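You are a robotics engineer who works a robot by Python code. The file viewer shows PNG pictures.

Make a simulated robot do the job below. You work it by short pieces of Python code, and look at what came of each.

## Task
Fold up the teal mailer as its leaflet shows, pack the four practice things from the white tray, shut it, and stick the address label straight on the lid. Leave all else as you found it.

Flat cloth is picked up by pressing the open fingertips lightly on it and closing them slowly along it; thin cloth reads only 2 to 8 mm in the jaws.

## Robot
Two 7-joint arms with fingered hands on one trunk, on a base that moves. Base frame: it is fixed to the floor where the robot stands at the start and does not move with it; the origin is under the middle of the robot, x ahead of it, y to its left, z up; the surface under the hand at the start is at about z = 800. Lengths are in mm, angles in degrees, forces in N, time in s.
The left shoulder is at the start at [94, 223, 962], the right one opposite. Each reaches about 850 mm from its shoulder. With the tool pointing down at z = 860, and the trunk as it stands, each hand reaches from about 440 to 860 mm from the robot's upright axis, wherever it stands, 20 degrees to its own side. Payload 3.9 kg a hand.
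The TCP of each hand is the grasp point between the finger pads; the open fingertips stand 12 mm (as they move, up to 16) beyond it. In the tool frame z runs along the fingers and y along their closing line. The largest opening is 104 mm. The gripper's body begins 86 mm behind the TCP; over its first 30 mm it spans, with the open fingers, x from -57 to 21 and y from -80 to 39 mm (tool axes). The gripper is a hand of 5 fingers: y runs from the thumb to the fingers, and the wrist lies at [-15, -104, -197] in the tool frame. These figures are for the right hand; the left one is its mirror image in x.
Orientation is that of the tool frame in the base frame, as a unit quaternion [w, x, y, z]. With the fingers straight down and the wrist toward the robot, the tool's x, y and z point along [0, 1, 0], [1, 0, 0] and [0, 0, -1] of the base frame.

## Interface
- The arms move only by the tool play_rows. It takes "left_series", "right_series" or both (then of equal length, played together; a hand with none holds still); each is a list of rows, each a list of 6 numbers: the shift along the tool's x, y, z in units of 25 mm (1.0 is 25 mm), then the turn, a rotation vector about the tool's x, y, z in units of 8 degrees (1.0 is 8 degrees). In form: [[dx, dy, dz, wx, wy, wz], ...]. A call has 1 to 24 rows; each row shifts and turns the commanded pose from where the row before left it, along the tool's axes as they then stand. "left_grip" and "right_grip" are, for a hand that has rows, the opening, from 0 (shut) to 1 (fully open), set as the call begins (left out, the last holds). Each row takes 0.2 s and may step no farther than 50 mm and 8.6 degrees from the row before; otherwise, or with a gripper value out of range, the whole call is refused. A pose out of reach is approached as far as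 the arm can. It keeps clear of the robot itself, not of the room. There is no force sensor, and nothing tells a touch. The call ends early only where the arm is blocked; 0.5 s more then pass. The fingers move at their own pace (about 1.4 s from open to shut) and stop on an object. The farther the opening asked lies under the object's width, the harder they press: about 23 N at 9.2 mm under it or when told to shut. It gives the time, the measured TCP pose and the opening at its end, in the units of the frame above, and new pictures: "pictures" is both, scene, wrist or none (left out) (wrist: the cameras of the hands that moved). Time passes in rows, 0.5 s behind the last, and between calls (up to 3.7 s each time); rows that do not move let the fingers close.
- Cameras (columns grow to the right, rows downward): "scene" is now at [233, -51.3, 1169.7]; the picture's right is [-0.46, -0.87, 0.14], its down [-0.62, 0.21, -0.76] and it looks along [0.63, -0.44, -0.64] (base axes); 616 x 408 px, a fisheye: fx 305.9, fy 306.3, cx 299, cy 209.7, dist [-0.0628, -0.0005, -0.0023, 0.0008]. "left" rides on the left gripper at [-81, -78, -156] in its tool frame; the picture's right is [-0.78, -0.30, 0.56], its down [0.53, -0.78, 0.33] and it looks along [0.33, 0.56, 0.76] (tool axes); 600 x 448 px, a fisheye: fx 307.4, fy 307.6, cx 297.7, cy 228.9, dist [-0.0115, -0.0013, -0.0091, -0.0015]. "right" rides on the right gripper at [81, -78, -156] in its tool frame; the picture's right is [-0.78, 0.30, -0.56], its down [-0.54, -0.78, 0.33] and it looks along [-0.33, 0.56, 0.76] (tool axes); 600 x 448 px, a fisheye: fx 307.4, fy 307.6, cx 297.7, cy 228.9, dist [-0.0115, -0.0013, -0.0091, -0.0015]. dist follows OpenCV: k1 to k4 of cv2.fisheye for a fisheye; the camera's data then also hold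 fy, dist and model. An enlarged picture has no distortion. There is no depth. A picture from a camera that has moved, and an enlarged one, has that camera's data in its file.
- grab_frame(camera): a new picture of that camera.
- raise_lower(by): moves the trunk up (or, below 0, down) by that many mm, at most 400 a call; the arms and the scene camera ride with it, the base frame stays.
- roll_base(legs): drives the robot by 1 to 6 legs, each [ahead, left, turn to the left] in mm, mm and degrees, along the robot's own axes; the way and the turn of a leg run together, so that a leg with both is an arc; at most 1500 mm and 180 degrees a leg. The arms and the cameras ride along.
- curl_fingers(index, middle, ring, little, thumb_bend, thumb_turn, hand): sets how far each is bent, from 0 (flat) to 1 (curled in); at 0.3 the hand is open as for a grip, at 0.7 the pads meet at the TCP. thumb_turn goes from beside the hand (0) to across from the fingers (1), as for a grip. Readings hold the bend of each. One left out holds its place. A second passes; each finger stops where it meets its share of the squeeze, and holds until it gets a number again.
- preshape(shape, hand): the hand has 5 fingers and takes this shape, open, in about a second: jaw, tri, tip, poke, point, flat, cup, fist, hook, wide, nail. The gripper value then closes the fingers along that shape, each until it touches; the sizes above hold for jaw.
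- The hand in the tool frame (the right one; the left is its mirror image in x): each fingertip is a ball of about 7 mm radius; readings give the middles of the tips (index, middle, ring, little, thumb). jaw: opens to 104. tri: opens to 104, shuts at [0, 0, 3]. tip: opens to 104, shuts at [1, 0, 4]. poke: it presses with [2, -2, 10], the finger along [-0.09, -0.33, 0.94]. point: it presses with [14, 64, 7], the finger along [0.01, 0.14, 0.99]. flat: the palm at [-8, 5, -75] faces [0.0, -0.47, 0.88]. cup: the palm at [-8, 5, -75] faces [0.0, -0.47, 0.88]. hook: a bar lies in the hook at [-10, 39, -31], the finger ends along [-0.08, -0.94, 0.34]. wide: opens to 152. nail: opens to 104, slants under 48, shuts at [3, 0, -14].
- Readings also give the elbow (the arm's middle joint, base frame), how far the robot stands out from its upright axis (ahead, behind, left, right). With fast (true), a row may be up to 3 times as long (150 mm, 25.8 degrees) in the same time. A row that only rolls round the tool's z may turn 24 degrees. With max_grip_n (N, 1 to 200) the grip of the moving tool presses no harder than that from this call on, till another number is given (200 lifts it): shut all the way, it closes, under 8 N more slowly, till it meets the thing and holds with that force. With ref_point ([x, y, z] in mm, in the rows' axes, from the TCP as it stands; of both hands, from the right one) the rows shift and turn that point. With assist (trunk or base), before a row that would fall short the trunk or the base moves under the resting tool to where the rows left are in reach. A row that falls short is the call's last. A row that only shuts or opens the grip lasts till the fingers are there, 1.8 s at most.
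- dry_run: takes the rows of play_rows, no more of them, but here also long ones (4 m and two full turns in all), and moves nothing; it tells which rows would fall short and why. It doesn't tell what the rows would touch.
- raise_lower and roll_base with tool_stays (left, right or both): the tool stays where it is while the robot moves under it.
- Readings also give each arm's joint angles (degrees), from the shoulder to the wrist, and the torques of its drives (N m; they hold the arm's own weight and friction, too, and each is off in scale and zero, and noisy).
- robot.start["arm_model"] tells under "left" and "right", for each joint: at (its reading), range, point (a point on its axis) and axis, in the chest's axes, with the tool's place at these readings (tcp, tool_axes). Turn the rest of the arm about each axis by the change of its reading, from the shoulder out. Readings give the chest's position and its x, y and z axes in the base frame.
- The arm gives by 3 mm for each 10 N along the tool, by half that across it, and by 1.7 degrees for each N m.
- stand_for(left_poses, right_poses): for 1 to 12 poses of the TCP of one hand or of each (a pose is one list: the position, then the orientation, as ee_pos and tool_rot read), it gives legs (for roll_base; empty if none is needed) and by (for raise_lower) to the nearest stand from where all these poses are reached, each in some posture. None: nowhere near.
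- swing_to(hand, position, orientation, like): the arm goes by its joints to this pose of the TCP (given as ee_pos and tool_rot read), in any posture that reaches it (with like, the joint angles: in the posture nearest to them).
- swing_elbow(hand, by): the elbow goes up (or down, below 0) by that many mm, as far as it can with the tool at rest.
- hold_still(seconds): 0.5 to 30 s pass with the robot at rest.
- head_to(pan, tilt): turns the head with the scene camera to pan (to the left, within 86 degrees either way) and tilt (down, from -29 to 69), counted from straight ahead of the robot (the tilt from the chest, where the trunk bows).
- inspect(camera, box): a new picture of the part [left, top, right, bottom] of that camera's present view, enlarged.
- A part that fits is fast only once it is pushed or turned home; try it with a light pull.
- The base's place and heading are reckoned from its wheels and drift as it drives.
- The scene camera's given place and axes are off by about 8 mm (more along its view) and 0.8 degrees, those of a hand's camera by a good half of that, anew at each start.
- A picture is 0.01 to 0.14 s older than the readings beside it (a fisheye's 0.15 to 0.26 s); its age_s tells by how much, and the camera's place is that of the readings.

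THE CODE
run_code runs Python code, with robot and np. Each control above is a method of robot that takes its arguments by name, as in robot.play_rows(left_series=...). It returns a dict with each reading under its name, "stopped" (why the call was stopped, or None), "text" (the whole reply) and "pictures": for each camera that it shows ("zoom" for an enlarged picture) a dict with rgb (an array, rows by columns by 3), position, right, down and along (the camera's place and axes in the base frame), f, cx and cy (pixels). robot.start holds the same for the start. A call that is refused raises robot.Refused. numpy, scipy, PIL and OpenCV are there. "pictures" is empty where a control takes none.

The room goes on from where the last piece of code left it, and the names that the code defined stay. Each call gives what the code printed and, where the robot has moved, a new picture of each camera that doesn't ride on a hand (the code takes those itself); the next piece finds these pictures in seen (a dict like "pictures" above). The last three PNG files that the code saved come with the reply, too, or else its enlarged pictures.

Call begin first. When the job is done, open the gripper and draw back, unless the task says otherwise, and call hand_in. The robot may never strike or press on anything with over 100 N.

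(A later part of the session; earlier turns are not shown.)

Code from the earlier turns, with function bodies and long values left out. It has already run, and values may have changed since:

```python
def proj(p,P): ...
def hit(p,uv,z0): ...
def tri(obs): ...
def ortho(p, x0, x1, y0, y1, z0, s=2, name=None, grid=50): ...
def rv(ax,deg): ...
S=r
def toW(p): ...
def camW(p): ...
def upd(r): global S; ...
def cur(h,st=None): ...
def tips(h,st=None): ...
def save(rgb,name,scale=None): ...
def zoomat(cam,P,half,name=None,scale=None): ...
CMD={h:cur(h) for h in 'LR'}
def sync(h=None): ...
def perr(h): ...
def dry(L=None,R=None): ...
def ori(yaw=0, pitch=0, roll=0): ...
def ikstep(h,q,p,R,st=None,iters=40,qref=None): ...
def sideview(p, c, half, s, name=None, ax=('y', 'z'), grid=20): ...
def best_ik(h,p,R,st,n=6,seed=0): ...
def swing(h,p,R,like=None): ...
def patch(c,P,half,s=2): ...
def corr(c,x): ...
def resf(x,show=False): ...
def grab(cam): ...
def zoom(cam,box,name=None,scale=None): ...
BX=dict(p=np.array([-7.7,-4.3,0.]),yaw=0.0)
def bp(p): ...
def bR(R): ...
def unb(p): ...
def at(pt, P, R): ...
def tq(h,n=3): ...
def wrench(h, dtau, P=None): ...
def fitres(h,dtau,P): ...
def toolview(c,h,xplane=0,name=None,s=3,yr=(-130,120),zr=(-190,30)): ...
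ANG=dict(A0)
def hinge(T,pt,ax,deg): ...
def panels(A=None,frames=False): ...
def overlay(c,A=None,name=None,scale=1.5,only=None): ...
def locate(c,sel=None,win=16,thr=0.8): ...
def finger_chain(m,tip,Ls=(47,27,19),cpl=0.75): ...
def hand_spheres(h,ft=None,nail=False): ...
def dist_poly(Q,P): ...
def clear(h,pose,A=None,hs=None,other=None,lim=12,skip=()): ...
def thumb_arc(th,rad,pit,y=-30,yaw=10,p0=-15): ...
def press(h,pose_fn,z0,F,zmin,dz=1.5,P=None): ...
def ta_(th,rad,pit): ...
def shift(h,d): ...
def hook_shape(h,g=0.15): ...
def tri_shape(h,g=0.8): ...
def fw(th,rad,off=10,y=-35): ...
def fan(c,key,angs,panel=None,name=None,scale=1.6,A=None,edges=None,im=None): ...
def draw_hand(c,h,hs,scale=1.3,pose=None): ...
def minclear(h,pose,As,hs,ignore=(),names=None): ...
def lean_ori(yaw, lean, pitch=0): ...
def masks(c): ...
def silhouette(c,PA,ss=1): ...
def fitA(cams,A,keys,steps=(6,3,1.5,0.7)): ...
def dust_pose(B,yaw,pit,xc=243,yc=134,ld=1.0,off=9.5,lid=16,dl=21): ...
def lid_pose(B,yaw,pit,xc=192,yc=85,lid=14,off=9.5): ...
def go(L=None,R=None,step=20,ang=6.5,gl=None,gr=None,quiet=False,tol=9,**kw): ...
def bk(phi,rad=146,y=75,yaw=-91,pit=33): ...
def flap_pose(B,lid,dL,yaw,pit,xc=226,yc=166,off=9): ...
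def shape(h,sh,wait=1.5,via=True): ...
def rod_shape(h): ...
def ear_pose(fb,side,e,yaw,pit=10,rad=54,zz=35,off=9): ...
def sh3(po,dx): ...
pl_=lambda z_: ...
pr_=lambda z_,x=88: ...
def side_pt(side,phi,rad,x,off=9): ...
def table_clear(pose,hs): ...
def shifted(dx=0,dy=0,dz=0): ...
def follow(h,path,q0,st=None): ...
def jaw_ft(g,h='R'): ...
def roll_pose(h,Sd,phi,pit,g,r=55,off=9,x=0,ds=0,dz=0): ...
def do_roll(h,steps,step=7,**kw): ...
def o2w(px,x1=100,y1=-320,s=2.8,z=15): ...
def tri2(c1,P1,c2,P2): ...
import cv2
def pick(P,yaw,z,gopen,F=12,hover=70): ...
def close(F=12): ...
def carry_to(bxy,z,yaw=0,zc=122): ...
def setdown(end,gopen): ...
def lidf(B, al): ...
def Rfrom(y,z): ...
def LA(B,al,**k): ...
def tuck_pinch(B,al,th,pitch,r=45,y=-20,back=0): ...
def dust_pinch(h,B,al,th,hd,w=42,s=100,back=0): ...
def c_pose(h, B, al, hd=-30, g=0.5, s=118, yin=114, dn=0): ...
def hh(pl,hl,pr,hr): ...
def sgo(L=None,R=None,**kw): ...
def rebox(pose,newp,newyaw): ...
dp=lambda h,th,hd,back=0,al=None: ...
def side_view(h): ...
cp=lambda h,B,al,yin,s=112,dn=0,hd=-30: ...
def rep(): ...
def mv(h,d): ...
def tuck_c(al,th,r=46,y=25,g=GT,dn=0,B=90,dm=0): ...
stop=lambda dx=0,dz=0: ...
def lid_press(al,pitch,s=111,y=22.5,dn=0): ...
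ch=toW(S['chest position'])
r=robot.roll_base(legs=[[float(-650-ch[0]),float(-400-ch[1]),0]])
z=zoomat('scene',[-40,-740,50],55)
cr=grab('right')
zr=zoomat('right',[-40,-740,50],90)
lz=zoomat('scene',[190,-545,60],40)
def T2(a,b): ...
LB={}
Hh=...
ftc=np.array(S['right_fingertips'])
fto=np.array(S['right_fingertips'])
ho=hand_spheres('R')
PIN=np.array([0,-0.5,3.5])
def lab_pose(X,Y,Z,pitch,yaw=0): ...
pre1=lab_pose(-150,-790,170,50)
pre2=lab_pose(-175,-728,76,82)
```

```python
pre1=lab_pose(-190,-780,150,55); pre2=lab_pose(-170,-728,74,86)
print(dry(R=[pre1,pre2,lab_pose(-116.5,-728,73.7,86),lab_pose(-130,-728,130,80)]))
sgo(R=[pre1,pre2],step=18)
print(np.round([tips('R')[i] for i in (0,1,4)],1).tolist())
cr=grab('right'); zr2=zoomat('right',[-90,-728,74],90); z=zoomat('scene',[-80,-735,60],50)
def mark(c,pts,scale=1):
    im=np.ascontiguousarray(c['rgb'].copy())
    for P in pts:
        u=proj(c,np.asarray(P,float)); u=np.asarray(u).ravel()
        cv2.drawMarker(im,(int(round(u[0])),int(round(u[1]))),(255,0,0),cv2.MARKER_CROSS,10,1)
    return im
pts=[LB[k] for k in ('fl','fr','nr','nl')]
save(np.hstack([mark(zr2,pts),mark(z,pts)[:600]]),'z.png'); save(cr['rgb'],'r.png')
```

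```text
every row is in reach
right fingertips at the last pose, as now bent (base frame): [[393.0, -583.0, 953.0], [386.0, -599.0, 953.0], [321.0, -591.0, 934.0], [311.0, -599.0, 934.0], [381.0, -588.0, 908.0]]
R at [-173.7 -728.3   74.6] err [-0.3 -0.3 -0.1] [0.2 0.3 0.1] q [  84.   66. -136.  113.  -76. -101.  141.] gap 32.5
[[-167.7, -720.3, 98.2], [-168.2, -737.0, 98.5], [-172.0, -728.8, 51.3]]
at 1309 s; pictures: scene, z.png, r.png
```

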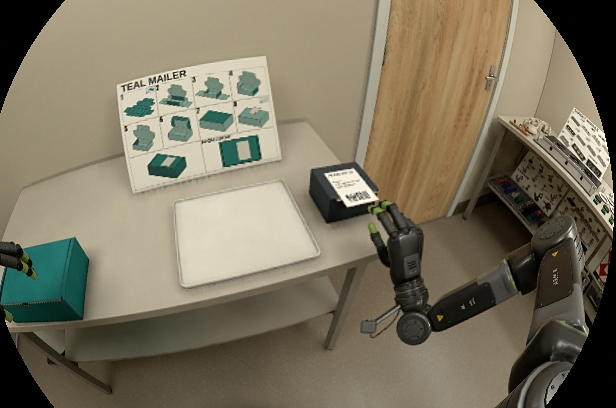

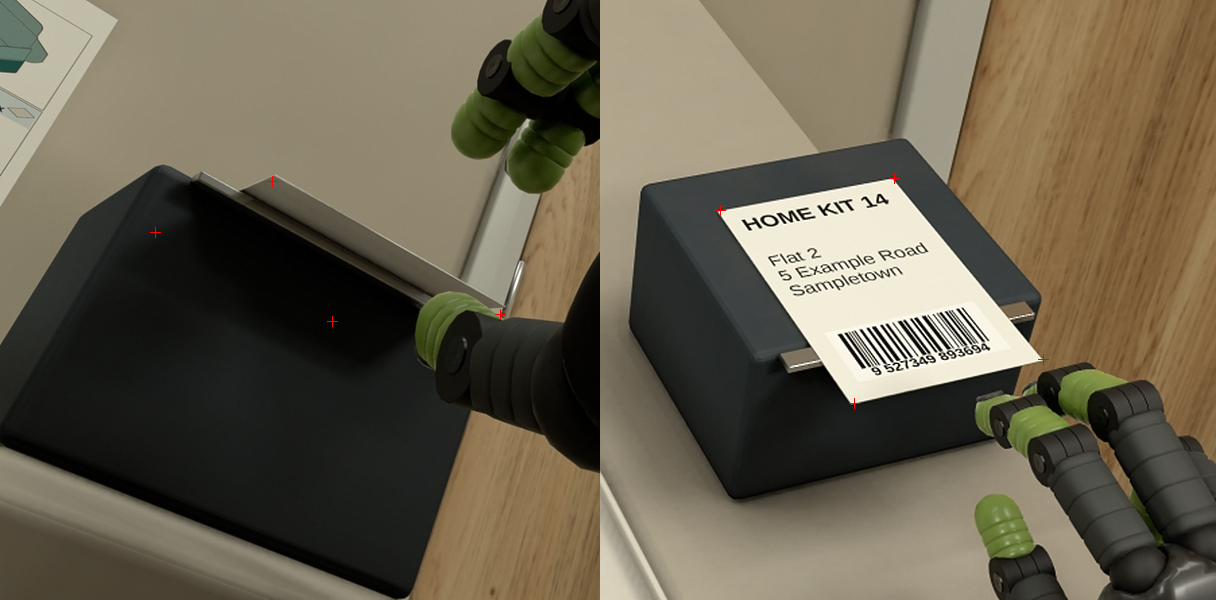

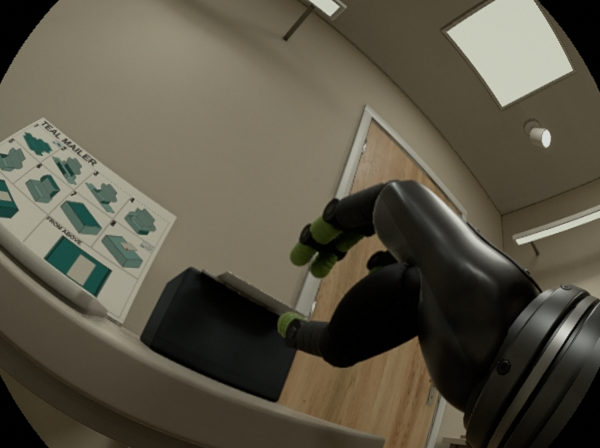

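```python
a=tri([(z,(255,404)),(zr2,(274,175))]); b=tri([(z,(440,361)),(zr2,(505,307))])
print(a,b)
nl,nr=np.array(a[0]),np.array(b[0])
mid=(nl+nr)/2; print(mid)
PX,PY,PZ=mid[0]+11.5,mid[1],mid[2]
sgo(R=lab_pose(PX,PY,PZ,86),step=6)
go(R=CMD['R'],gr=0.15); upd(robot.hold_still(seconds=0.8))
print(np.round([tips('R')[i] for i in (0,1,4)],1).tolist(),S['right_fingertips'])
zr2=zoomat('right',[-115,-728,74],70); z=zoomat('scene',[-110,-735,70],36)
save(np.hstack([zr2['rgb'],z['rgb'][:600]]),'z.png')
```

```text
(array([-130.7, -689.9,   74.8]), array([0.1, 0.1])) (array([-129.5, -765.2,   74.2]), array([1., 1.]))
[-130.1 -727.6   74.5]
R at [-120.9 -728.2   76.4] err [ 1.1 -0.7  1.2] [ 0.2  0.1 -0.2] q [  77.   64. -120.  105.  -75.  -92.  143.] gap 32.5
R at [-121.1 -728.3   76.5] err [ 0.9 -0.7  1.3] [ 0.1  0.2 -0. ] q [  77.   64. -120.  105.  -75.  -92.  143.] gap 15.6
[[-116.2, -720.2, 91.6], [-116.3, -737.2, 92.8], [-119.8, -728.6, 61.1]] [[8.1, 15.4, 3.8], [-8.9, 16.6, 3.7], [-25.1, -7.1, -56.2], [-35.7, -7.6, -62.4], [-0.4, -15.3, 2.4]]
at 1314 s; pictures: scene, z.png
```

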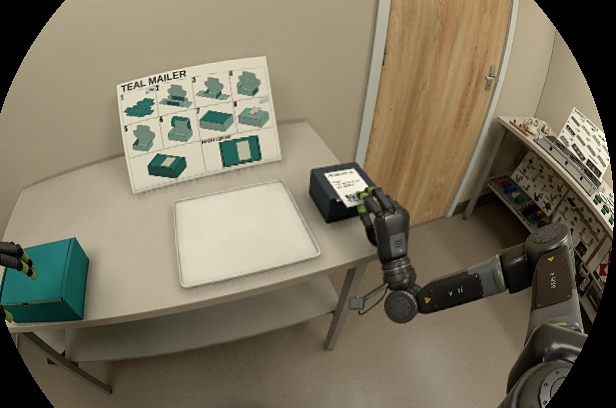

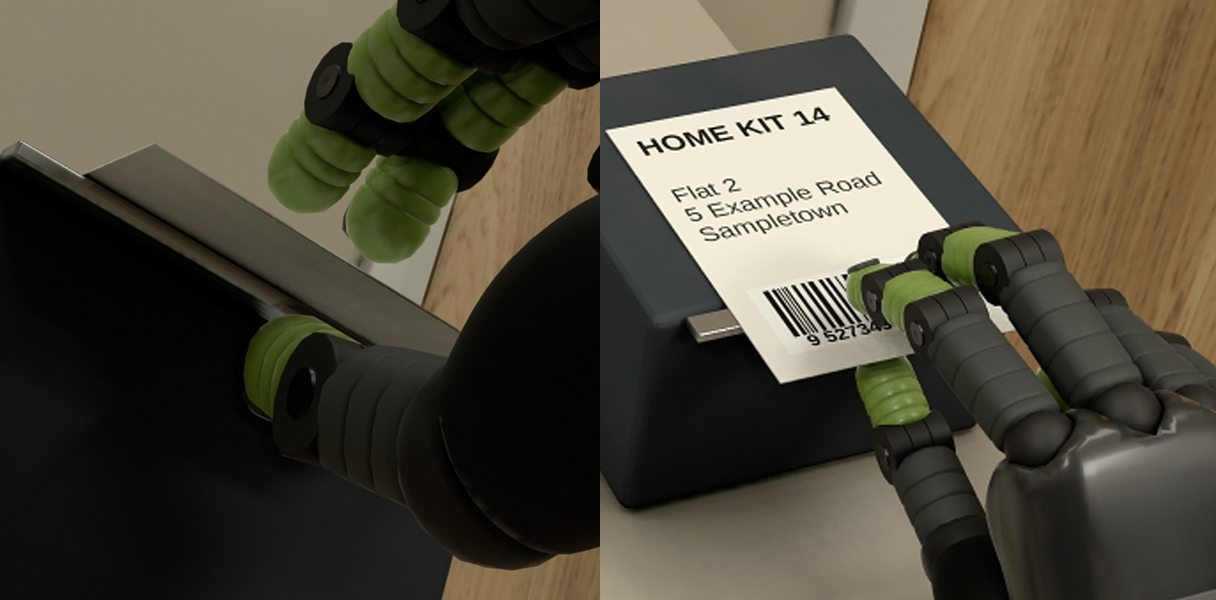

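```python
p,R=CMD['R']; go(R=(p+[1.5,0,-1.5],R),step=1.5)
go(R=CMD['R'],gr=0.0,max_grip_n=6); upd(robot.hold_still(seconds=1.5))
print(S['right_finger_gap'],np.round([tips('R')[i] for i in (0,1,4)],1).tolist(),S['right_fingertips'])
zr2=zoomat('right',[-115,-728,74],70); z=zoomat('scene',[-90,-735,70],40)
save(np.hstack([zr2['rgb'],z['rgb'][:600]]),'z.png')
```

```text
R at [-119.5 -728.    73.5] err [ 1.  -0.4 -0.2] [ 0.2  0.1 -0.2] q [  77.   64. -120.  105.  -74.  -92.  143.] gap 15.7
R at [-119.6 -728.1   73.9] err [ 1.  -0.6  0.2] [ 0.2  0.1 -0.2] q [  77.   64. -120.  105.  -74.  -92.  143.] gap 0.0
0.0 [[-115.0, -718.8, 80.8], [-116.9, -736.3, 80.7], [-119.4, -727.4, 70.1]] [[8.7, 5.3, 5.4], [-8.8, 5.1, 3.6], [-24.1, -4.7, -65.1], [-37.1, -4.8, -70.2], [0.0, -5.7, 1.8]]
at 1317 s; pictures: scene, z.png
```

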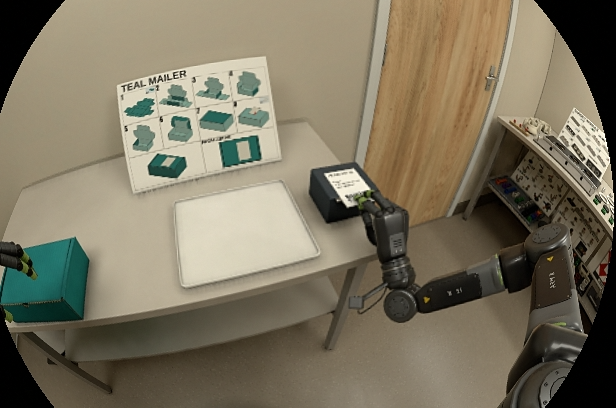

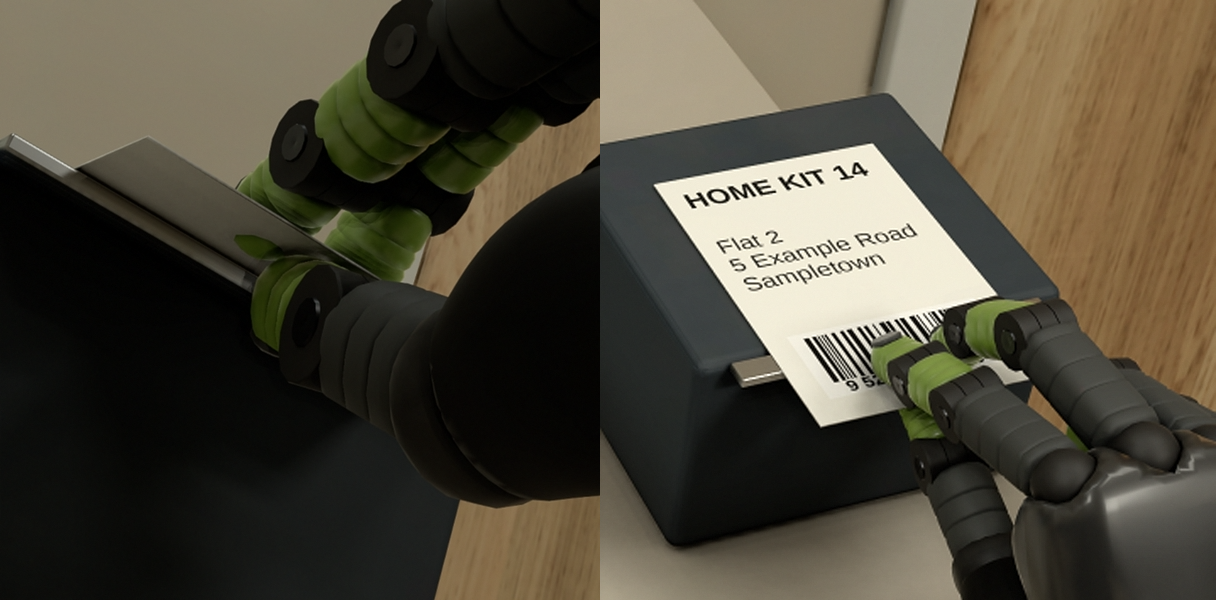

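```python
p,R=CMD['R']; go(R=(p+[-1,0,6],R),step=1.5)
print(S['right_finger_gap'],S['right_fingertips'],perr('R'))
zr2=zoomat('right',[-105,-728,74],80); z=zoomat('scene',[-80,-735,70],42)
save(np.hstack([zr2['rgb'],mark(z,[LB[k] for k in ('fl','fr','Dfl','Dfr','botL')])[:600]]),'z.png')
```

```text
R at [-121.2 -727.9   80. ] err [ 0.4 -0.3  0.3] [ 0.1  0.2 -0.1] q [  77.   64. -120.  106.  -74.  -91.  143.] gap 0.0
0.0 [[8.7, 3.6, 4.1], [-8.8, 5.1, 3.6], [-24.1, -4.7, -65.1], [-37.1, -4.8, -70.2], [0.4, -7.0, 2.5]] (array([ 0.4, -0.3,  0.3]), array([ 0.1,  0.2, -0.1]))
at 1318 s; pictures: scene, z.png
```

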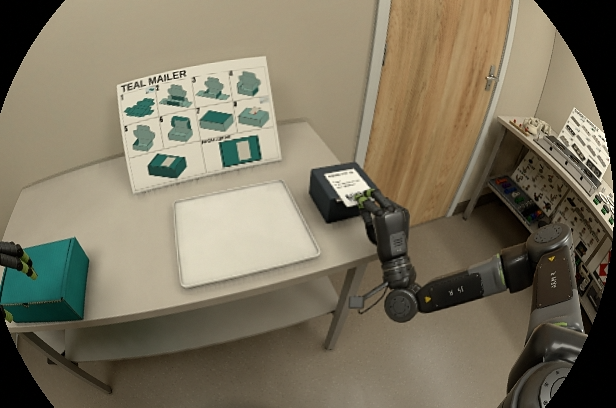

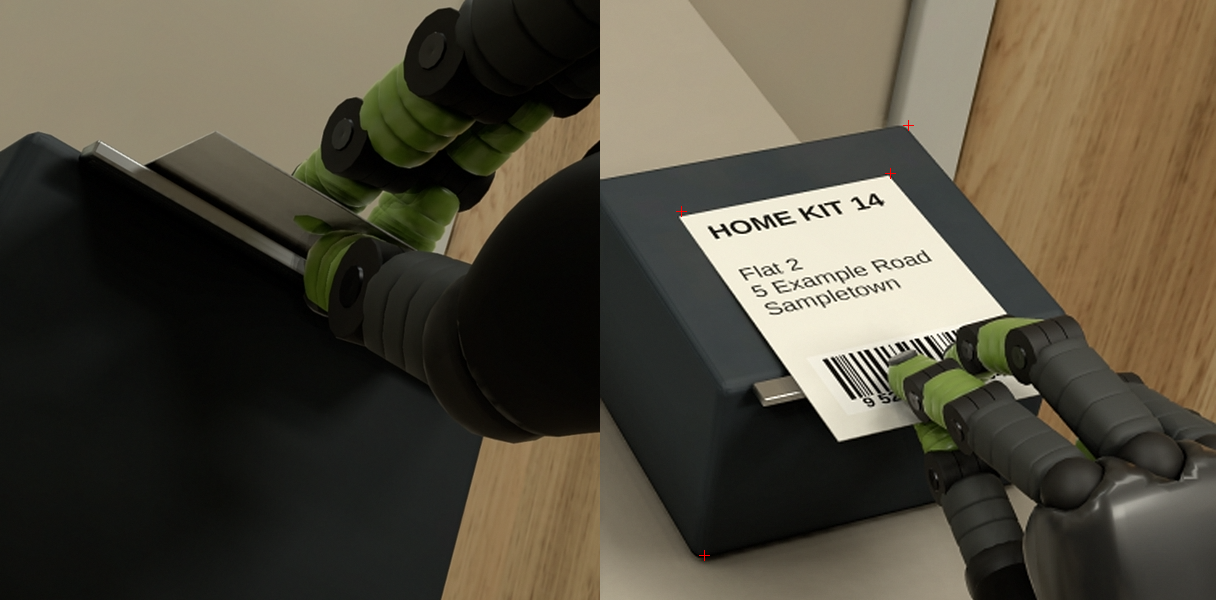

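```python
p,R=CMD['R']; sgo(R=(p+[-3,0,15],R),step=3)
z1=zoomat('scene',[-80,-735,80],46)
p,R=CMD['R']; sgo(R=(p+[-6,0,22],R),step=4)
print(S['right_finger_gap'],S['right_fingertips'],perr('R'))
zr2=zoomat('right',[-85,-728,105],100); z=zoomat('scene',[-80,-735,90],46)
save(np.hstack([z1['rgb'][:600],zr2['rgb'],mark(z,[LB[k] for k in ('fl','fr','Dfl','Dfr','botL')])[:600]]),'z.png')
```

```text
R at [-125.2 -727.5   94.9] err [-0.6  0.   0.2] [ 0.1  0.2 -0.2] q [  78.   67. -119.  109.  -75.  -90.  142.] gap 0.0
R at [-130.6 -728.9  117.9] err [-0.1 -1.4  1.2] [ 0.1  0.2 -0.1] q [  80.   70. -118.  113.  -74.  -87.  140.] gap 0.0
0.0 [[8.7, 3.6, 4.1], [-8.8, 5.1, 3.6], [-25.5, -3.8, -64.6], [-37.4, -5.0, -70.8], [-0.3, -6.8, 1.4]] (array([-0.1, -1.4,  1.2]), array([ 0.1,  0.2, -0.1]))
at 1321 s; pictures: scene, z.png
```

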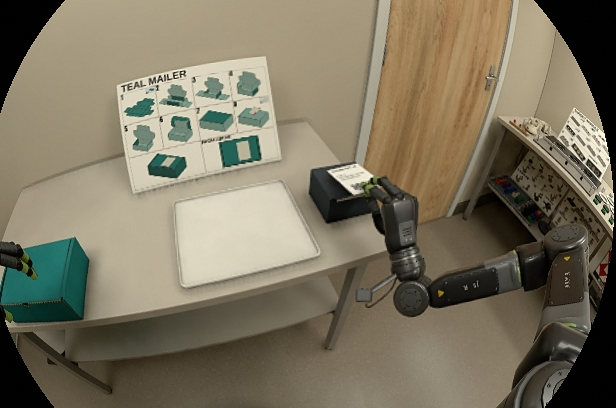

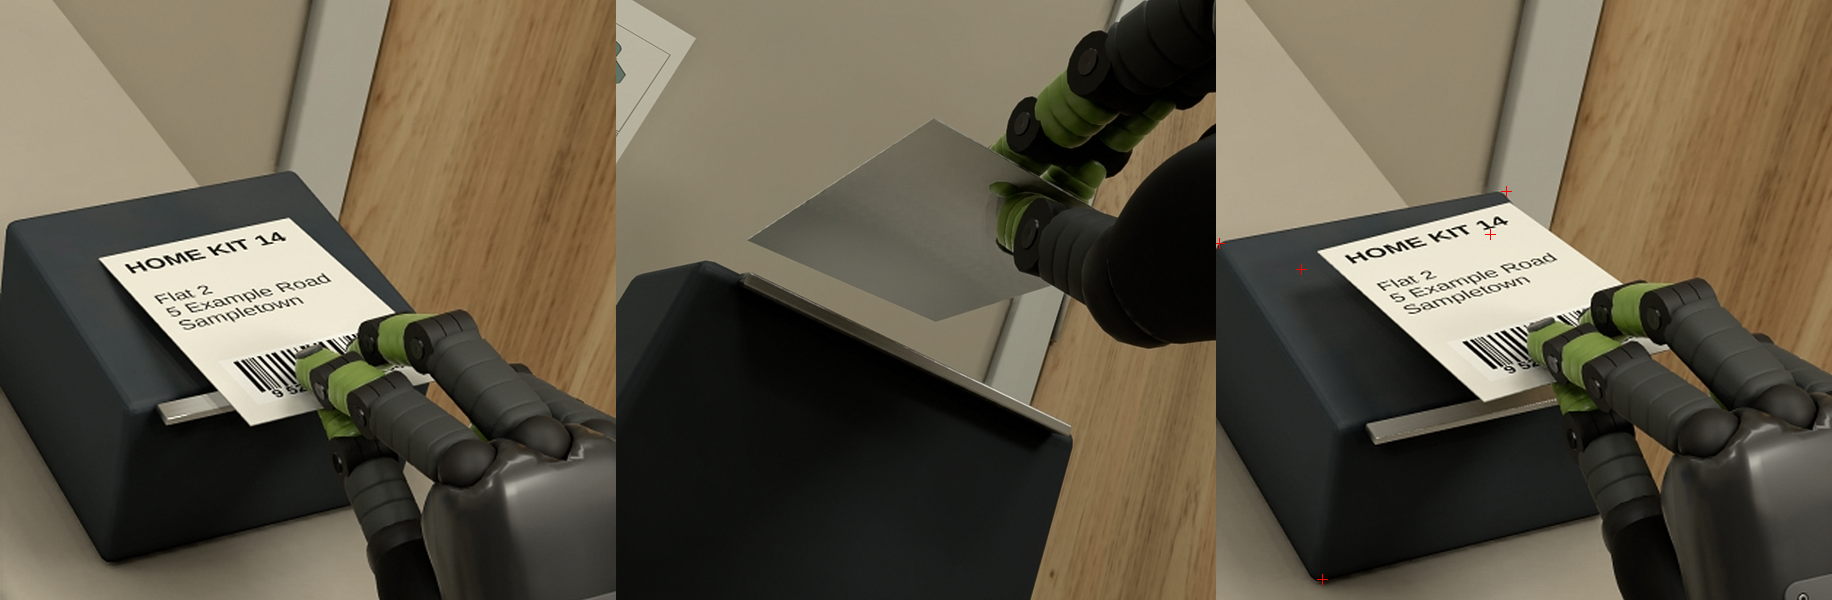

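```python
def label_from(fl,fr,nl):
    ex=fl-nl; L_=np.linalg.norm(ex); ex/=L_; ey=fl-fr; W_=np.linalg.norm(ey); ey=ey-ex*(ey@ex); ey/=np.linalg.norm(ey)
    Rl_=np.column_stack([ex,ey,np.cross(ex,ey)]); c=(fr+nl)/2
    print('size',round(L_,1),round(W_,1)); return c,Rl_
def ypr(R_): return np.round([np.degrees(np.arctan2(R_[1,0],R_[0,0])),np.degrees(np.arcsin(-R_[2,0])),np.degrees(np.arctan2(R_[2,1],R_[2,2]))],1)
cs={k:tri([(z,a),(zr2,b)]) for k,(a,b) in {'fl':((101,250),(133,240)),'fr':((291,203),(318,321)),'nl':((265,402),(318,119))}.items()}
print(cs)
c,Rl_=label_from(*[np.array(cs[k][0]) for k in ('fl','fr','nl')])
print(c,'yaw, nose-down, roll',ypr(Rl_))
p,R=cur('R'); LT=(R.T@(c-p),R.T@Rl_); print(np.round(LT[0],1),np.round(LT[1],3).tolist())
```

```text
{'fl': (array([ -30.4, -686.3,   94.2]), array([0.1, 0.1])), 'fr': (array([ -27.4, -761. ,   97.6]), array([0.2, 0.2])), 'nl': (array([-141.6, -688.9,  116.2]), array([0.5, 0.5]))}
size 113.4 74.8
[ -84.5 -724.9  106.9] yaw, nose-down, roll [ 1.3 11.1 -2.8]
[ 4.  -7.6 46.8] [[0.023, 0.998, 0.055], [-0.121, -0.052, 0.991], [0.992, -0.03, 0.119]]
at 1321 s; pictures: none, as the robot has not moved
```

```python
p,R=CMD['R']; sgo(R=(p+[-30,20,35],R),step=8)
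ch=toW(S['chest position'])
r=robot.roll_base(legs=[[float(-680-ch[0]),float(-110-ch[1]),0]]); upd(r); sync(['L','R'])
print(r['stopped'],S['robot x, y, heading'],np.round(toW(S['chest position'])),cur('L')[0],cur('R')[0])
upd(robot.head_to(pan=5,tilt=40))
z=zoomat('scene',bp([0,0,60]),95); cl=grab('left'); cr=grab('right')
fitA([z,cl],ANG,['x','y','yaw'],steps=(4,2,1,0.5))
overlay(z,ANG,'o1.png',1.5,only=['F','SL','SR','lid','TL','TR']); save(np.hstack([cl['rgb'],cr['rgb']]),'w.png')
print(S['left_joint angles'],S['right_joint angles'])
```

```text
R at [-161.1 -706.9  153.2] err [-0.5  0.7  1.5] [ 0.1  0.2 -0.1] q [  82.   74. -117.  124.  -74.  -86.  132.] gap 0.0
None [86.0, 189.9, -20.5] [-682. -112.  274.] [-291.6  222.2  168.8] [-191.1 -416.6  153.3]
{} [-132.8    8.4] -1.5 cost 2919
[40.5, 101.0, -23.4, 119.8, 122.3, -49.9, -27.3] [81.5, 74.2, -116.7, 123.7, -74.2, -85.7, 132.0]
at 1327 s; pictures: scene, o1.png, w.png
```

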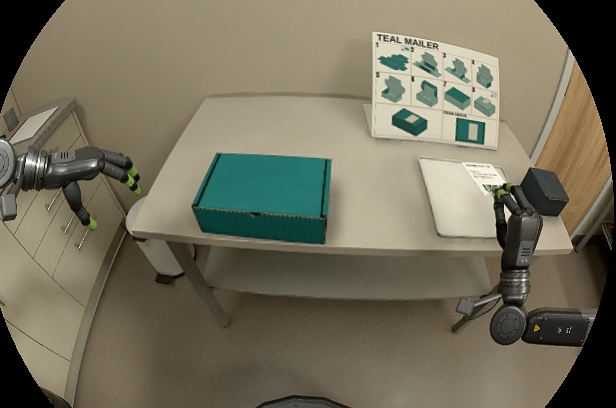

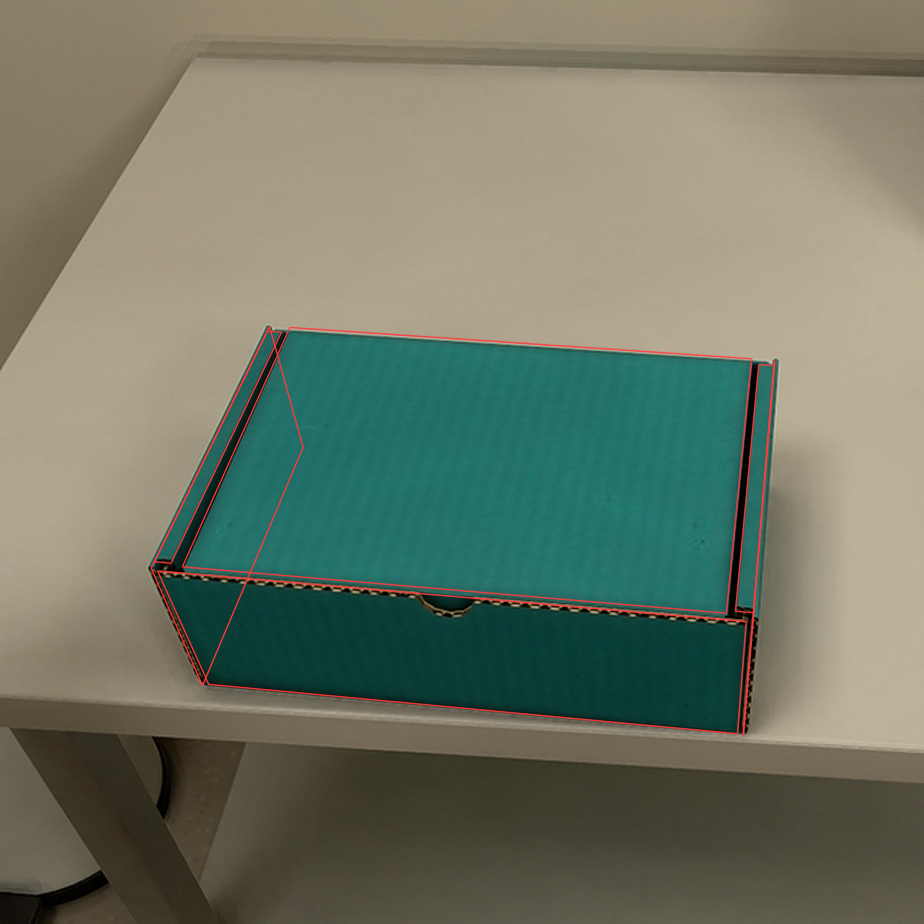

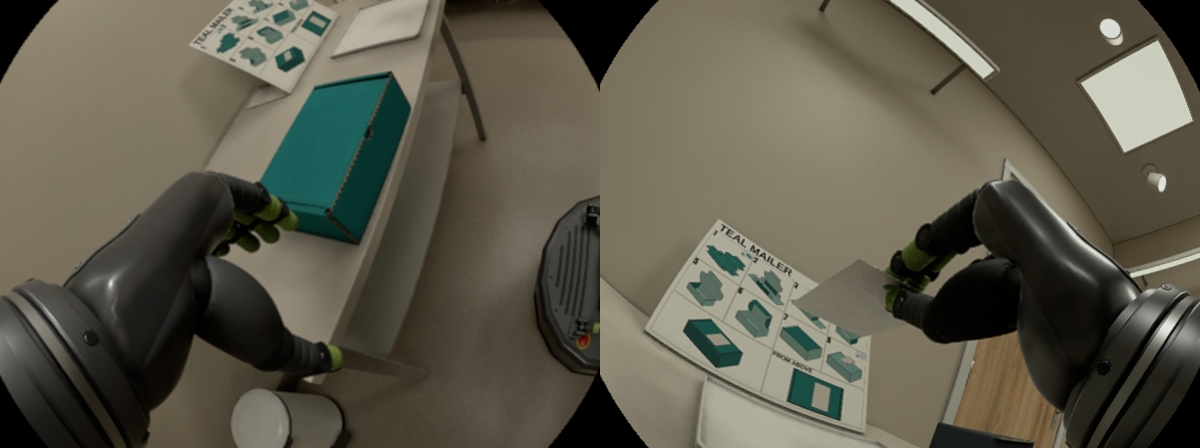

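```python
hl=hand_spheres('L',ft=jaw_ft(0.6,'L')); ftL=np.array(jaw_ft(0.6,'L'))
Rn=ori(0,12)
pp=lambda x,z=40: at(ftL[1],[x,-4,z],Rn)
for x in (-105,-92,-88): print(x,clear('L',pp(x),ANG,hl,lim=15)[:4],table_clear(pp(x),hl))
w=[(np.array([-300.,120,150]),ori(-20,12)),pp(-110,120),pp(-108),pp(-62)]
print(dry(L=w))
```

```text
-105 [(9, 'middle2', 'F'), (10, 'middle1', 'F'), (10, 'middle3', 'F'), (10, 'ring2', 'F')] (np.float64(38.4), 'middle3')
-92 [(-4, 'middle2', 'F'), (-3, 'middle3', 'F'), (-3, 'ring2', 'F'), (-3, 'ring3', 'F')] (np.float64(33.8), 'middle3')
-88 [(-8, 'middle2', 'F'), (-7, 'middle3', 'F'), (-7, 'ring2', 'F'), (-7, 'ring3', 'F')] (np.float64(33.1), 'middle3')
left hand would fall short: row 2, 3 (row 2: joint 4 at its end (1 is at the shoulder); short by 130.0 mm and 18.0 degrees; another posture of the arm reaches the last pose; with assist the robot looks for a place from which the rows are in reach)
left fingertips at the last pose, as now bent (base frame): [[594.0, 96.0, 844.0], [599.0, 112.0, 843.0], [606.0, 127.0, 847.0], [609.0, 143.0, 862.0], [507.0, 140.0, 824.0]]
at 1327 s; pictures: scene
```

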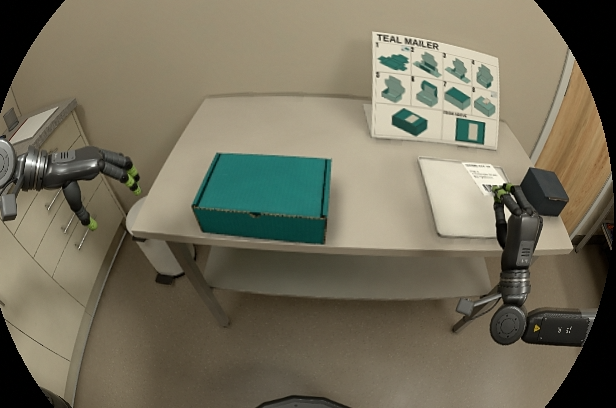

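```python
for yaw,pit in ((-15,5),(-25,0),(-35,0)):
    Rn=ori(yaw,pit)
    pp=lambda x,z=40,y=-4: at(ftL[2],[x,y,z],Rn)
    xs=[x for x in np.arange(-125,-80,1.0) if not [c for c in clear('L',pp(x),ANG,hl,lim=1) if c[2]!='table']]
    x0=max(xs); print(yaw,x0,clear('L',pp(x0),ANG,hl,lim=8)[:4])
    w=[pp(x0-14,60,170),pp(x0-12,40,-4),pp(x0+26)]
    print(str(dry(L=w)).split('\n')[0])
```

```text
-15 -101.0 [(2, 'ring1', 'F'), (2, 'ring2', 'F'), (4, 'ring3', 'F'), (5, 'little2', 'F')]
every row is in reach
-25 -104.0 [(2, 'ring1', 'F'), (2, 'ring2', 'F'), (4, 'little2', 'F'), (4, 'little3', 'F')]
every row is in reach
-35 -103.0 [(1, 'little2', 'F'), (1, 'little3', 'F'), (2, 'ring1', 'F'), (2, 'ring2', 'F')]
every row is in reach
at 1327 s; pictures: scene
```

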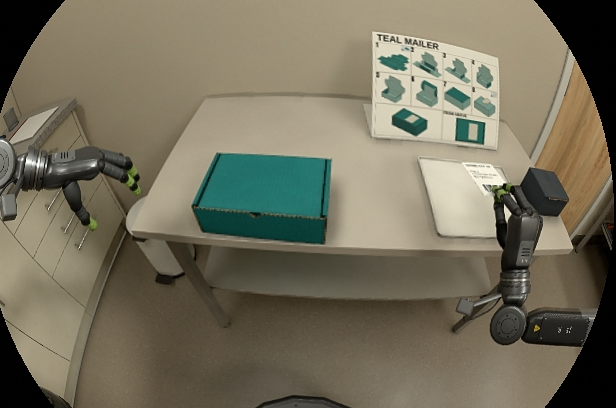

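```python
Rn=ori(-35,0)
pp=lambda x,z=28,y=-8: at(ftL[2],[x,y,z],Rn)
print(clear('L',pp(-103),ANG,hl,lim=8)[:5])
w1=[pp(-120,70,180),pp(-116,32,120),pp(-116,28,-8)]
w2=pp(-103+26)
w3=[pp(-110,28,-8),pp(-118,45,150),(np.array([-230.,240,160]),ori(-60,10))]
sgo(L=w1,step=20,gl=0.6)
sgo(L=w2,step=3)
sgo(L=w3,step=18)
z=zoomat('scene',bp([20,0,60]),95); cl=grab('left')
BX['p']=BX['p']+[24,0,0]
fitA([z,cl],ANG,['x','y','yaw'],steps=(4,2,1,0.5))
overlay(z,ANG,'o1.png',1.5,only=['F','SL','SR','lid','TL','TR']); overlay(cl,ANG,'o2.png',1.5,only=['F','SL','SR','lid','TL','TR'])
```

```text
[(2, 'little1', 'F'), (2, 'little2', 'F'), (2, 'little3', 'F'), (2, 'ring1', 'F'), (2, 'ring2', 'F')]
L at [-298.5    2.3   28.9] err [-2.1 -2.1  0.9] [ 0.3  0.  -0.1] q [ 48.  42. -42. 135.  49. -88.  30.] gap 62.4
L at [-259.7    0.9   28.1] err [-2.3 -2.5  0.1] [ 0.1 -0.1 -0.2] q [ 51.  40. -42. 127.  50. -86.  25.] gap 63.0
L at [-230.5  237.1  160.5] err [-0.5 -2.9  0.5] [ 0.1 -0.  -0.2] q [ 52.  67. -16.  98. 107. -85. -38.] gap 63.0
{} [-112.8    9.2] 1.0 cost 2599
at 1339 s; pictures: scene, o1.png, o2.png
```

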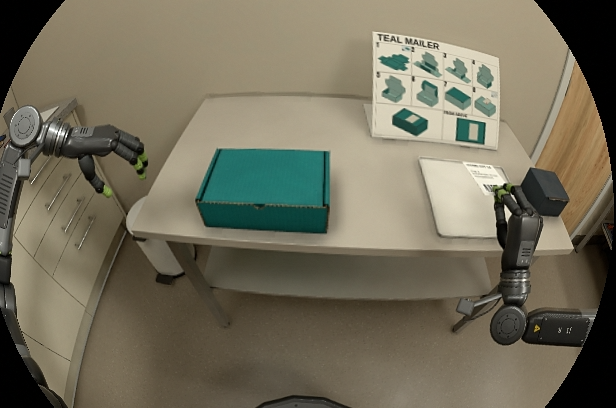

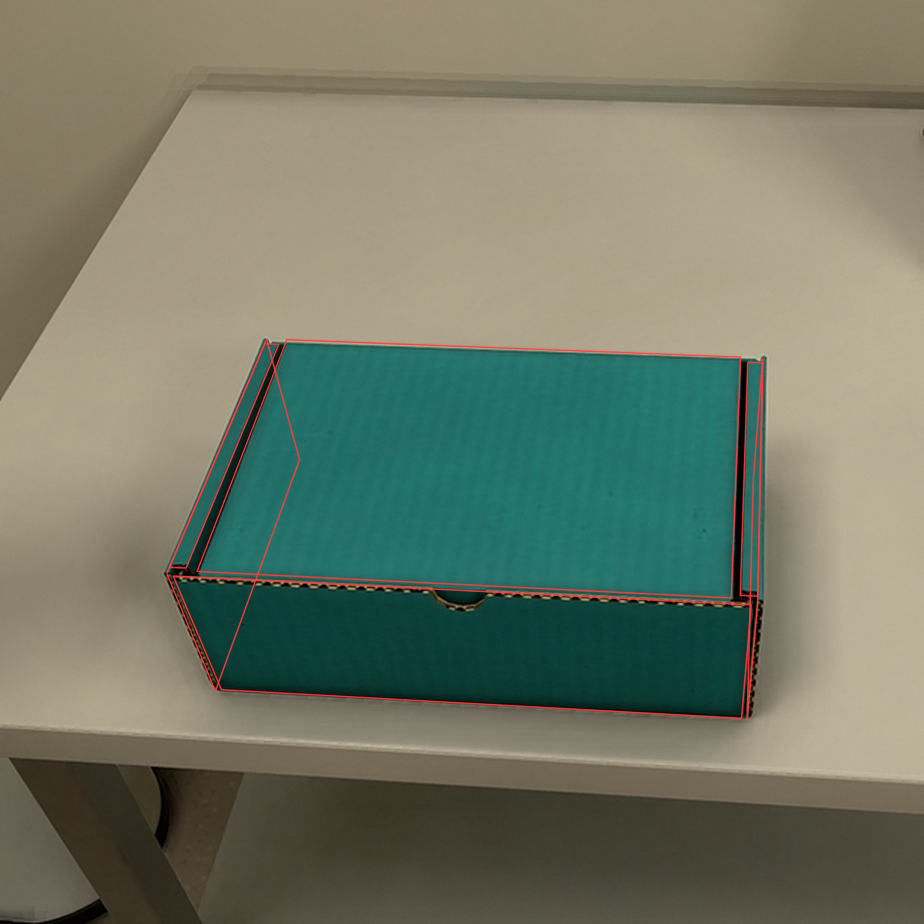

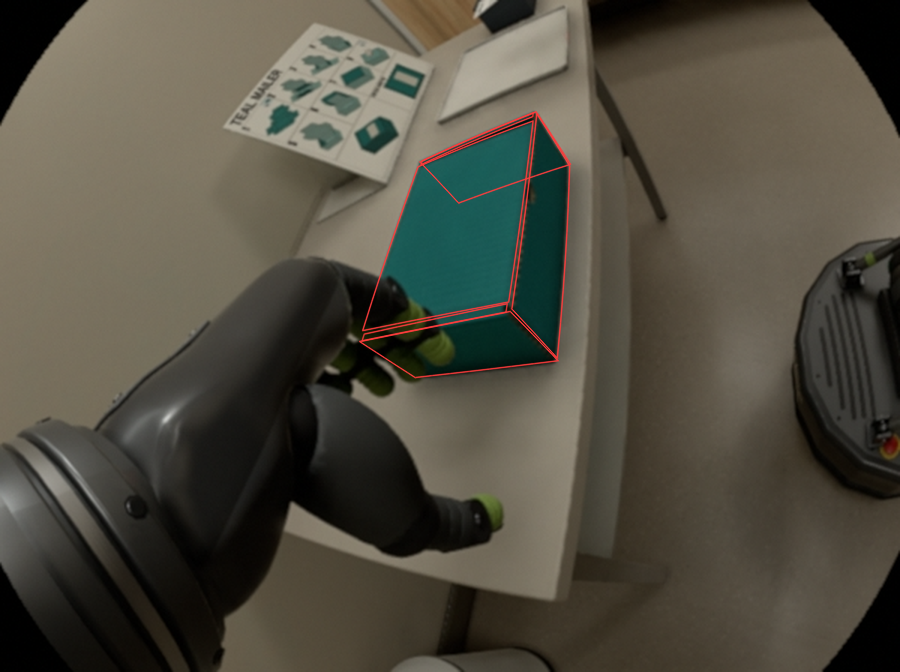

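```python
shape('L','poke')
ftP=np.array(S['left_fingertips']); hlP=hand_spheres('L'); hrC=hand_spheres('R')
LY=-20.0; XF=57.4; ZL=80.6
def label_pose(beta,dz=0,dx=0,dy=0,dyaw=0):
    # tool pose that puts the label's far edge at (XF,LY,ZL+dz), nose-down beta
    b=np.radians(beta); Rl=rv([0,0,1],dyaw)@np.array([[np.cos(b),0,np.sin(b)],[0,1,0],[-np.sin(b),0,np.cos(b)]])
    c=np.array([XF+dx,LY+dy,ZL+dz])-57*Rl[:,0]
    Rt=bR(Rl)@LT[1].T; return bp(c)-Rt@LT[0],Rt
for beta in (12,14,16,18,20):
    ps=label_pose(beta)
    ho_=hand_spheres('R',ft=np.array([[8.1,15.4,3.8],[-8.9,16.6,3.7],[-25,-7,-56],[-36,-7.6,-62],[-0.4,-15.3,2.4]]))
    print(beta,np.round(unb(ps[0]),1),clear('R',ps,ANG,hrC,lim=20)[:3],clear('R',ps,ANG,ho_,lim=20)[:2],table_clear(ps,hrC))
poke=lambda x,y,z,yaw=-70,pit=19: at(ftP[0],[x,y,z],ori(yaw,pit))
print(hh(poke(49,LY,90),hlP,label_pose(16),hrC),clear('L',poke(49,LY,89),ANG,hlP,lim=25)[:4])
hov=label_pose(16,dz=18)
wR=[(np.array([-170.,-200,150]),hov[1]),label_pose(16,dz=40),hov]
print(dry(R=wR+[label_pose(16),(label_pose(16)[0]+[-60,0,0],hov[1])]))
print(dry(L=[poke(40,90,150),poke(49,LY,110),poke(49,LY,86)]))
```

```text
poke [[-3.4, 0.0, 3.3], [9.2, -4.2, -48.0], [25.0, -6.9, -55.5], [36.6, -8.2, -61.5], [-6.3, -2.1, -41.7]]
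12 [-44.4 -23.  104. ] [(-34, 'wrist', 'table'), (-7, 'thumb2', 'F'), (-4, 'thumb2', 'lid')] [(-34, 'wrist', 'table'), (-11, 'thumb2', 'F')] (np.float64(66.0), 'thumb1')
14 [-43.5 -23.  107.5] [(-24, 'wrist', 'table'), (-3, 'thumb2', 'F'), (0, 'thumb2', 'lid')] [(-24, 'wrist', 'table'), (-10, 'thumb2', 'F')] (np.float64(71.7), 'thumb1')
16 [-42.5 -23.  111. ] [(-13, 'wrist', 'table'), (2, 'thumb2', 'F'), (5, 'thumb2', 'lid')] [(-13, 'wrist', 'table'), (-6, 'thumb2', 'F')] (np.float64(77.3), 'thumb1')
18 [-41.4 -23.  114.5] [(-2, 'wrist', 'table'), (7, 'thumb2', 'F'), (9, 'thumb2', 'lid')] [(-2, 'wrist', 'table'), (-1, 'thumb2', 'F')] (np.float64(82.7), 'thumb1')
20 [-40.2 -23.  117.9] [(9, 'wrist', 'table'), (11, 'thumb2', 'F'), (14, 'thumb2', 'lid')] [(4, 'thumb2', 'F'), (6, 'thumb2', 'lid')] (np.float64(88.1), 'thumb1')
(55.5, 'thumb2', 'index3') [(0, 'index3', 'lid'), (17, 'index2', 'lid'), (20, 'index3', 'B')]
every row is in reach
right fingertips at the last pose, as now bent (base frame): [[574.0, 112.0, 915.0], [567.0, 97.0, 915.0], [496.0, 108.0, 916.0], [486.0, 99.0, 916.0], [568.0, 106.0, 904.0]]
every row is in reach
left fingertips at the last pose, as now bent (base frame): [[708.0, 52.0, 888.0], [720.0, 73.0, 934.0], [736.0, 78.0, 941.0], [748.0, 81.0, 947.0], [705.0, 70.0, 929.0]]
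at 1344 s; pictures: scene
```

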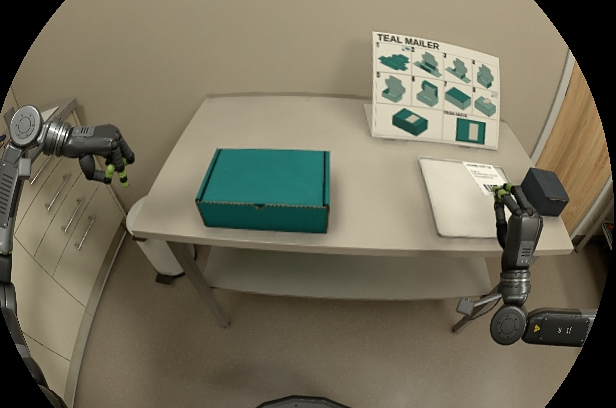

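```python
hov=label_pose(20,dz=15)
wR=[(np.array([-175.,-220,165]),hov[1]),label_pose(20,dz=45),hov]
sgo(L=poke(30,130,150),step=20)
sgo(R=wR,step=14)
upd(robot.hold_still(seconds=0.5))
def lab_corners(pose=None):
    p,R=cur('R') if pose is None else pose
    c=p+R@LT[0]; Rl=R@LT[1]
    return {k:c+Rl@np.array(v) for k,v in {'fl':(57,38,0),'fr':(57,-38,0),'nr':(-57,-38,0),'nl':(-57,38,0)}.items()}
lc=lab_corners(); print({k:np.round(unb(v),1) for k,v in lc.items()})
z=zoomat('scene',bp([0,-10,100]),62); zl=zoomat('left',bp([0,-20,100]),100); zr=zoomat('right',bp([0,-20,110]),100)
lidc=[bp(v) for v in ([77,110,81],[77,-110,81],[-73.5,110,77.5],[-73.5,-110,77.5])]
save(np.hstack([mark(z,list(lc.values())+lidc)[:600],mark(zl,list(lc.values())+lidc),mark(zr,list(lc.values()))]),'z.png')
```

```text
L at [-82.6 139.8 154.8] err [-0.4 -2.1  1.7] [0.1 0.1 0. ] q [ 74.  38. -28.  66.  96. -87. -52.] gap 0.3
R at [-153.7  -14.6  133.9] err [-1.2 -0.1  1. ] [0.  0.1 0.2] q [ 68.   3. -94.  96. -55. -98.  92.] gap 0.0
{'fl': array([55.9, 18.3, 96.7]), 'fr': array([ 56.2, -57.7,  96.7]), 'nr': array([-50.9, -58. , 135.9]), 'nl': array([-51.1,  18. , 135.9])}
at 1355 s; pictures: scene, z.png
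```

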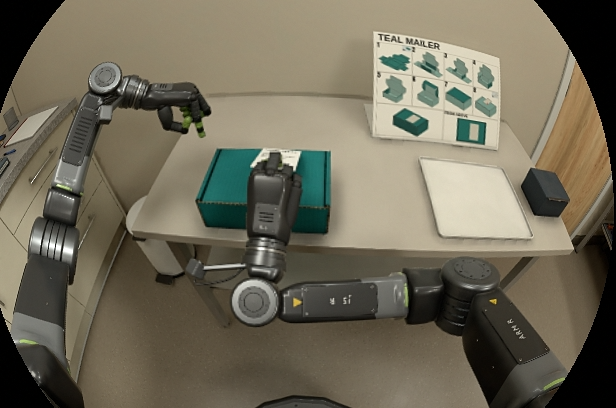

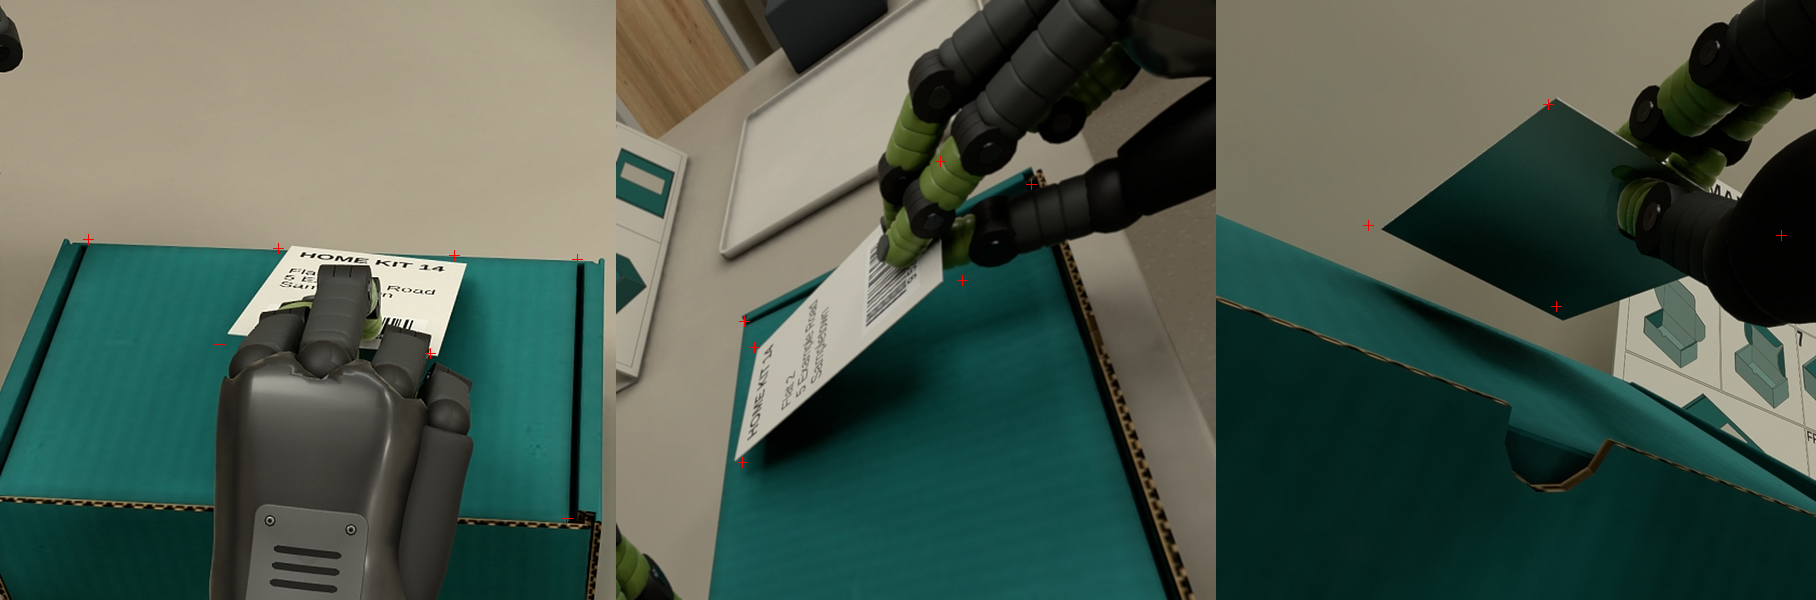

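```python
obs={'fl':((291,246),(119,460),(166,229)),'fr':((467,264),(140,351),(348,320)),'nl':((228,333),(326,281),(341,98))}
cs={k:tri([(z,a),(zl,b),(zr,c_)]) for k,(a,b,c_) in obs.items()}
for k,v in cs.items(): print(k,np.round(unb(v[0]),1),np.round(v[1],1))
c,Rl_=label_from(*[np.array(cs[k][0]) for k in ('fl','fr','nl')])
print(np.round(unb(c),1),'yaw, nose-down, roll (box)',ypr(rv([0,0,1],BX['yaw']).T@Rl_))
for px in ((100,245),(250,250),(480,259),(570,263)): print('back',np.round(unb(hit(z,px,81)),1))
for px in ((5,499),(200,509),(470,521),(575,526)): print('front',np.round(unb(hit(z,px,80)),1))
zb=zoomat('scene',bp([0,0,80]),80)
ortho(zb,-210,-15,-135,150,80.5,3.2,'ortho.png',20)
```

```text
fl [59.8 13.5 96.2] [0.8 1.2 1.3]
fr [ 57.6 -62.9  92.1] [0.9 1.5 1.6]
nl [-46.3  15.4 138.1] [0.7 1.3 1.3]
size 114.1 76.5
[  5.7 -23.7 115.1] yaw, nose-down, roll (box) [-1.  21.6  3.1]
back [ 73.4 103.7  81. ]
back [74.1 35.6 81. ]
back [ 74.1 -67.5  81. ]
back [  73.8 -107.2   81. ]
front [-80.7 102.1  80. ]
front [-80.7  27.2  80. ]
front [-79.8 -74.2  80. ]
front [ -79.7 -113.    80. ]
at 1355 s; pictures: ortho.png
```

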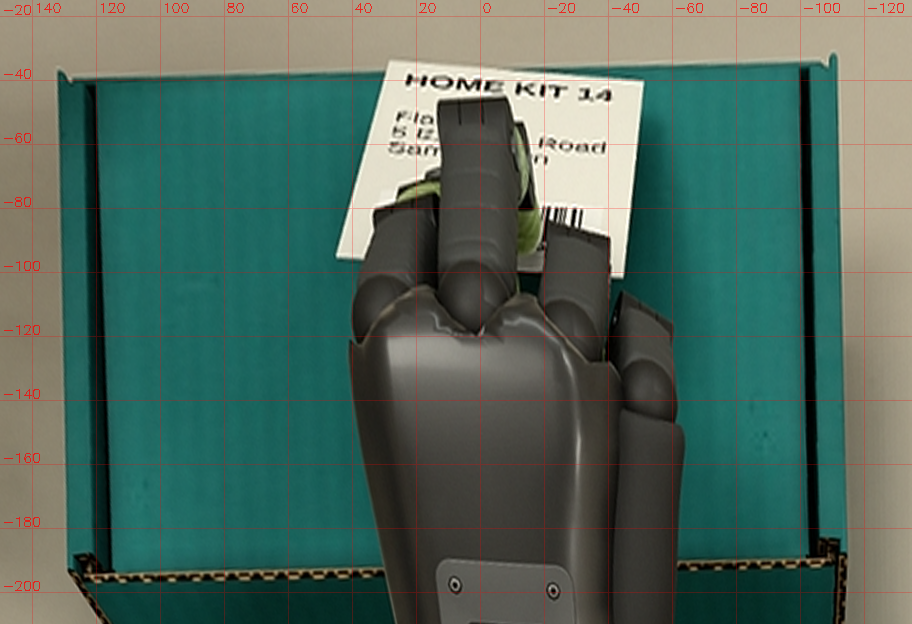

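```python
p,R=cur('R'); LT=(R.T@(c-p),R.T@Rl_); print(np.round(LT[0],1))
XF=56.0
def corr(ps,e): return (ps[0]-e,ps[1])
ps=label_pose(20,dz=4,dyaw=0.2)
sgo(R=ps,step=3,ang=1.5)
sgo(L=poke(48,LY+45,112),step=14)
lc=lab_corners(); print({k:np.round(unb(v),1) for k,v in lc.items()})
z=zoomat('scene',bp([0,-10,100]),50); zl=zoomat('left',bp([0,-20,95]),130); zr=zoomat('right',bp([0,-20,100]),100)
save(np.hstack([mark(z,list(lc.values()))[:600],mark(zl,list(lc.values())),mark(zr,list(lc.values()))]),'z.png')
```

```text
[ 0.2 -7.8 50.2]
R at [-157.7  -12.4  123.5] err [-0.2 -0.4  1.6] [0.3 0.1 0.2] q [ 68.   4. -97.  96. -56. -97.  93.] gap 0.0
L at [-62.   34.3 117.2] err [ 0.4 -2.9  2.1] [-0.   0.1  0. ] q [ 72.  28. -34.  69.  90. -77. -46.] gap 0.3
{'fl': array([55.3, 18.6, 86. ]), 'fr': array([ 55.9, -57.4,  85.6]), 'nr': array([-51. , -58.6, 125. ]), 'nl': array([-51.7,  17.4, 125.4])}
Traceback (most recent call last):
  File "code211", line 8, in <module>
    z=zoomat('scene',bp([0,-10,100]),50); zl=zoomat('left',bp([0,-20,95]),130); zr=zoomat('right',bp([0,-20,100]),100)
  File "code8", line 32, in zoomat
    c=grab(cam); u,v=proj(c,P); Hh,Ww=c['rgb'].shape[:2]
  File "code17", line 3, in grab
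    def grab(cam): return corr(camW(robot.grab_frame(camera=cam)['pictures'][cam]),CX[cam])
                          ~~~~^^^^^^^^^^^^^^^^^^^^^^^^^^^^^^^^^^^^^^^^^^^^^^^^^^^^^^^^^^^^^
  File "code211", line 3, in corr
    def corr(ps,e): return (ps[0]-e,ps[1])
                            ~~^^^
KeyError: 0
at 1359 s; pictures: scene
```

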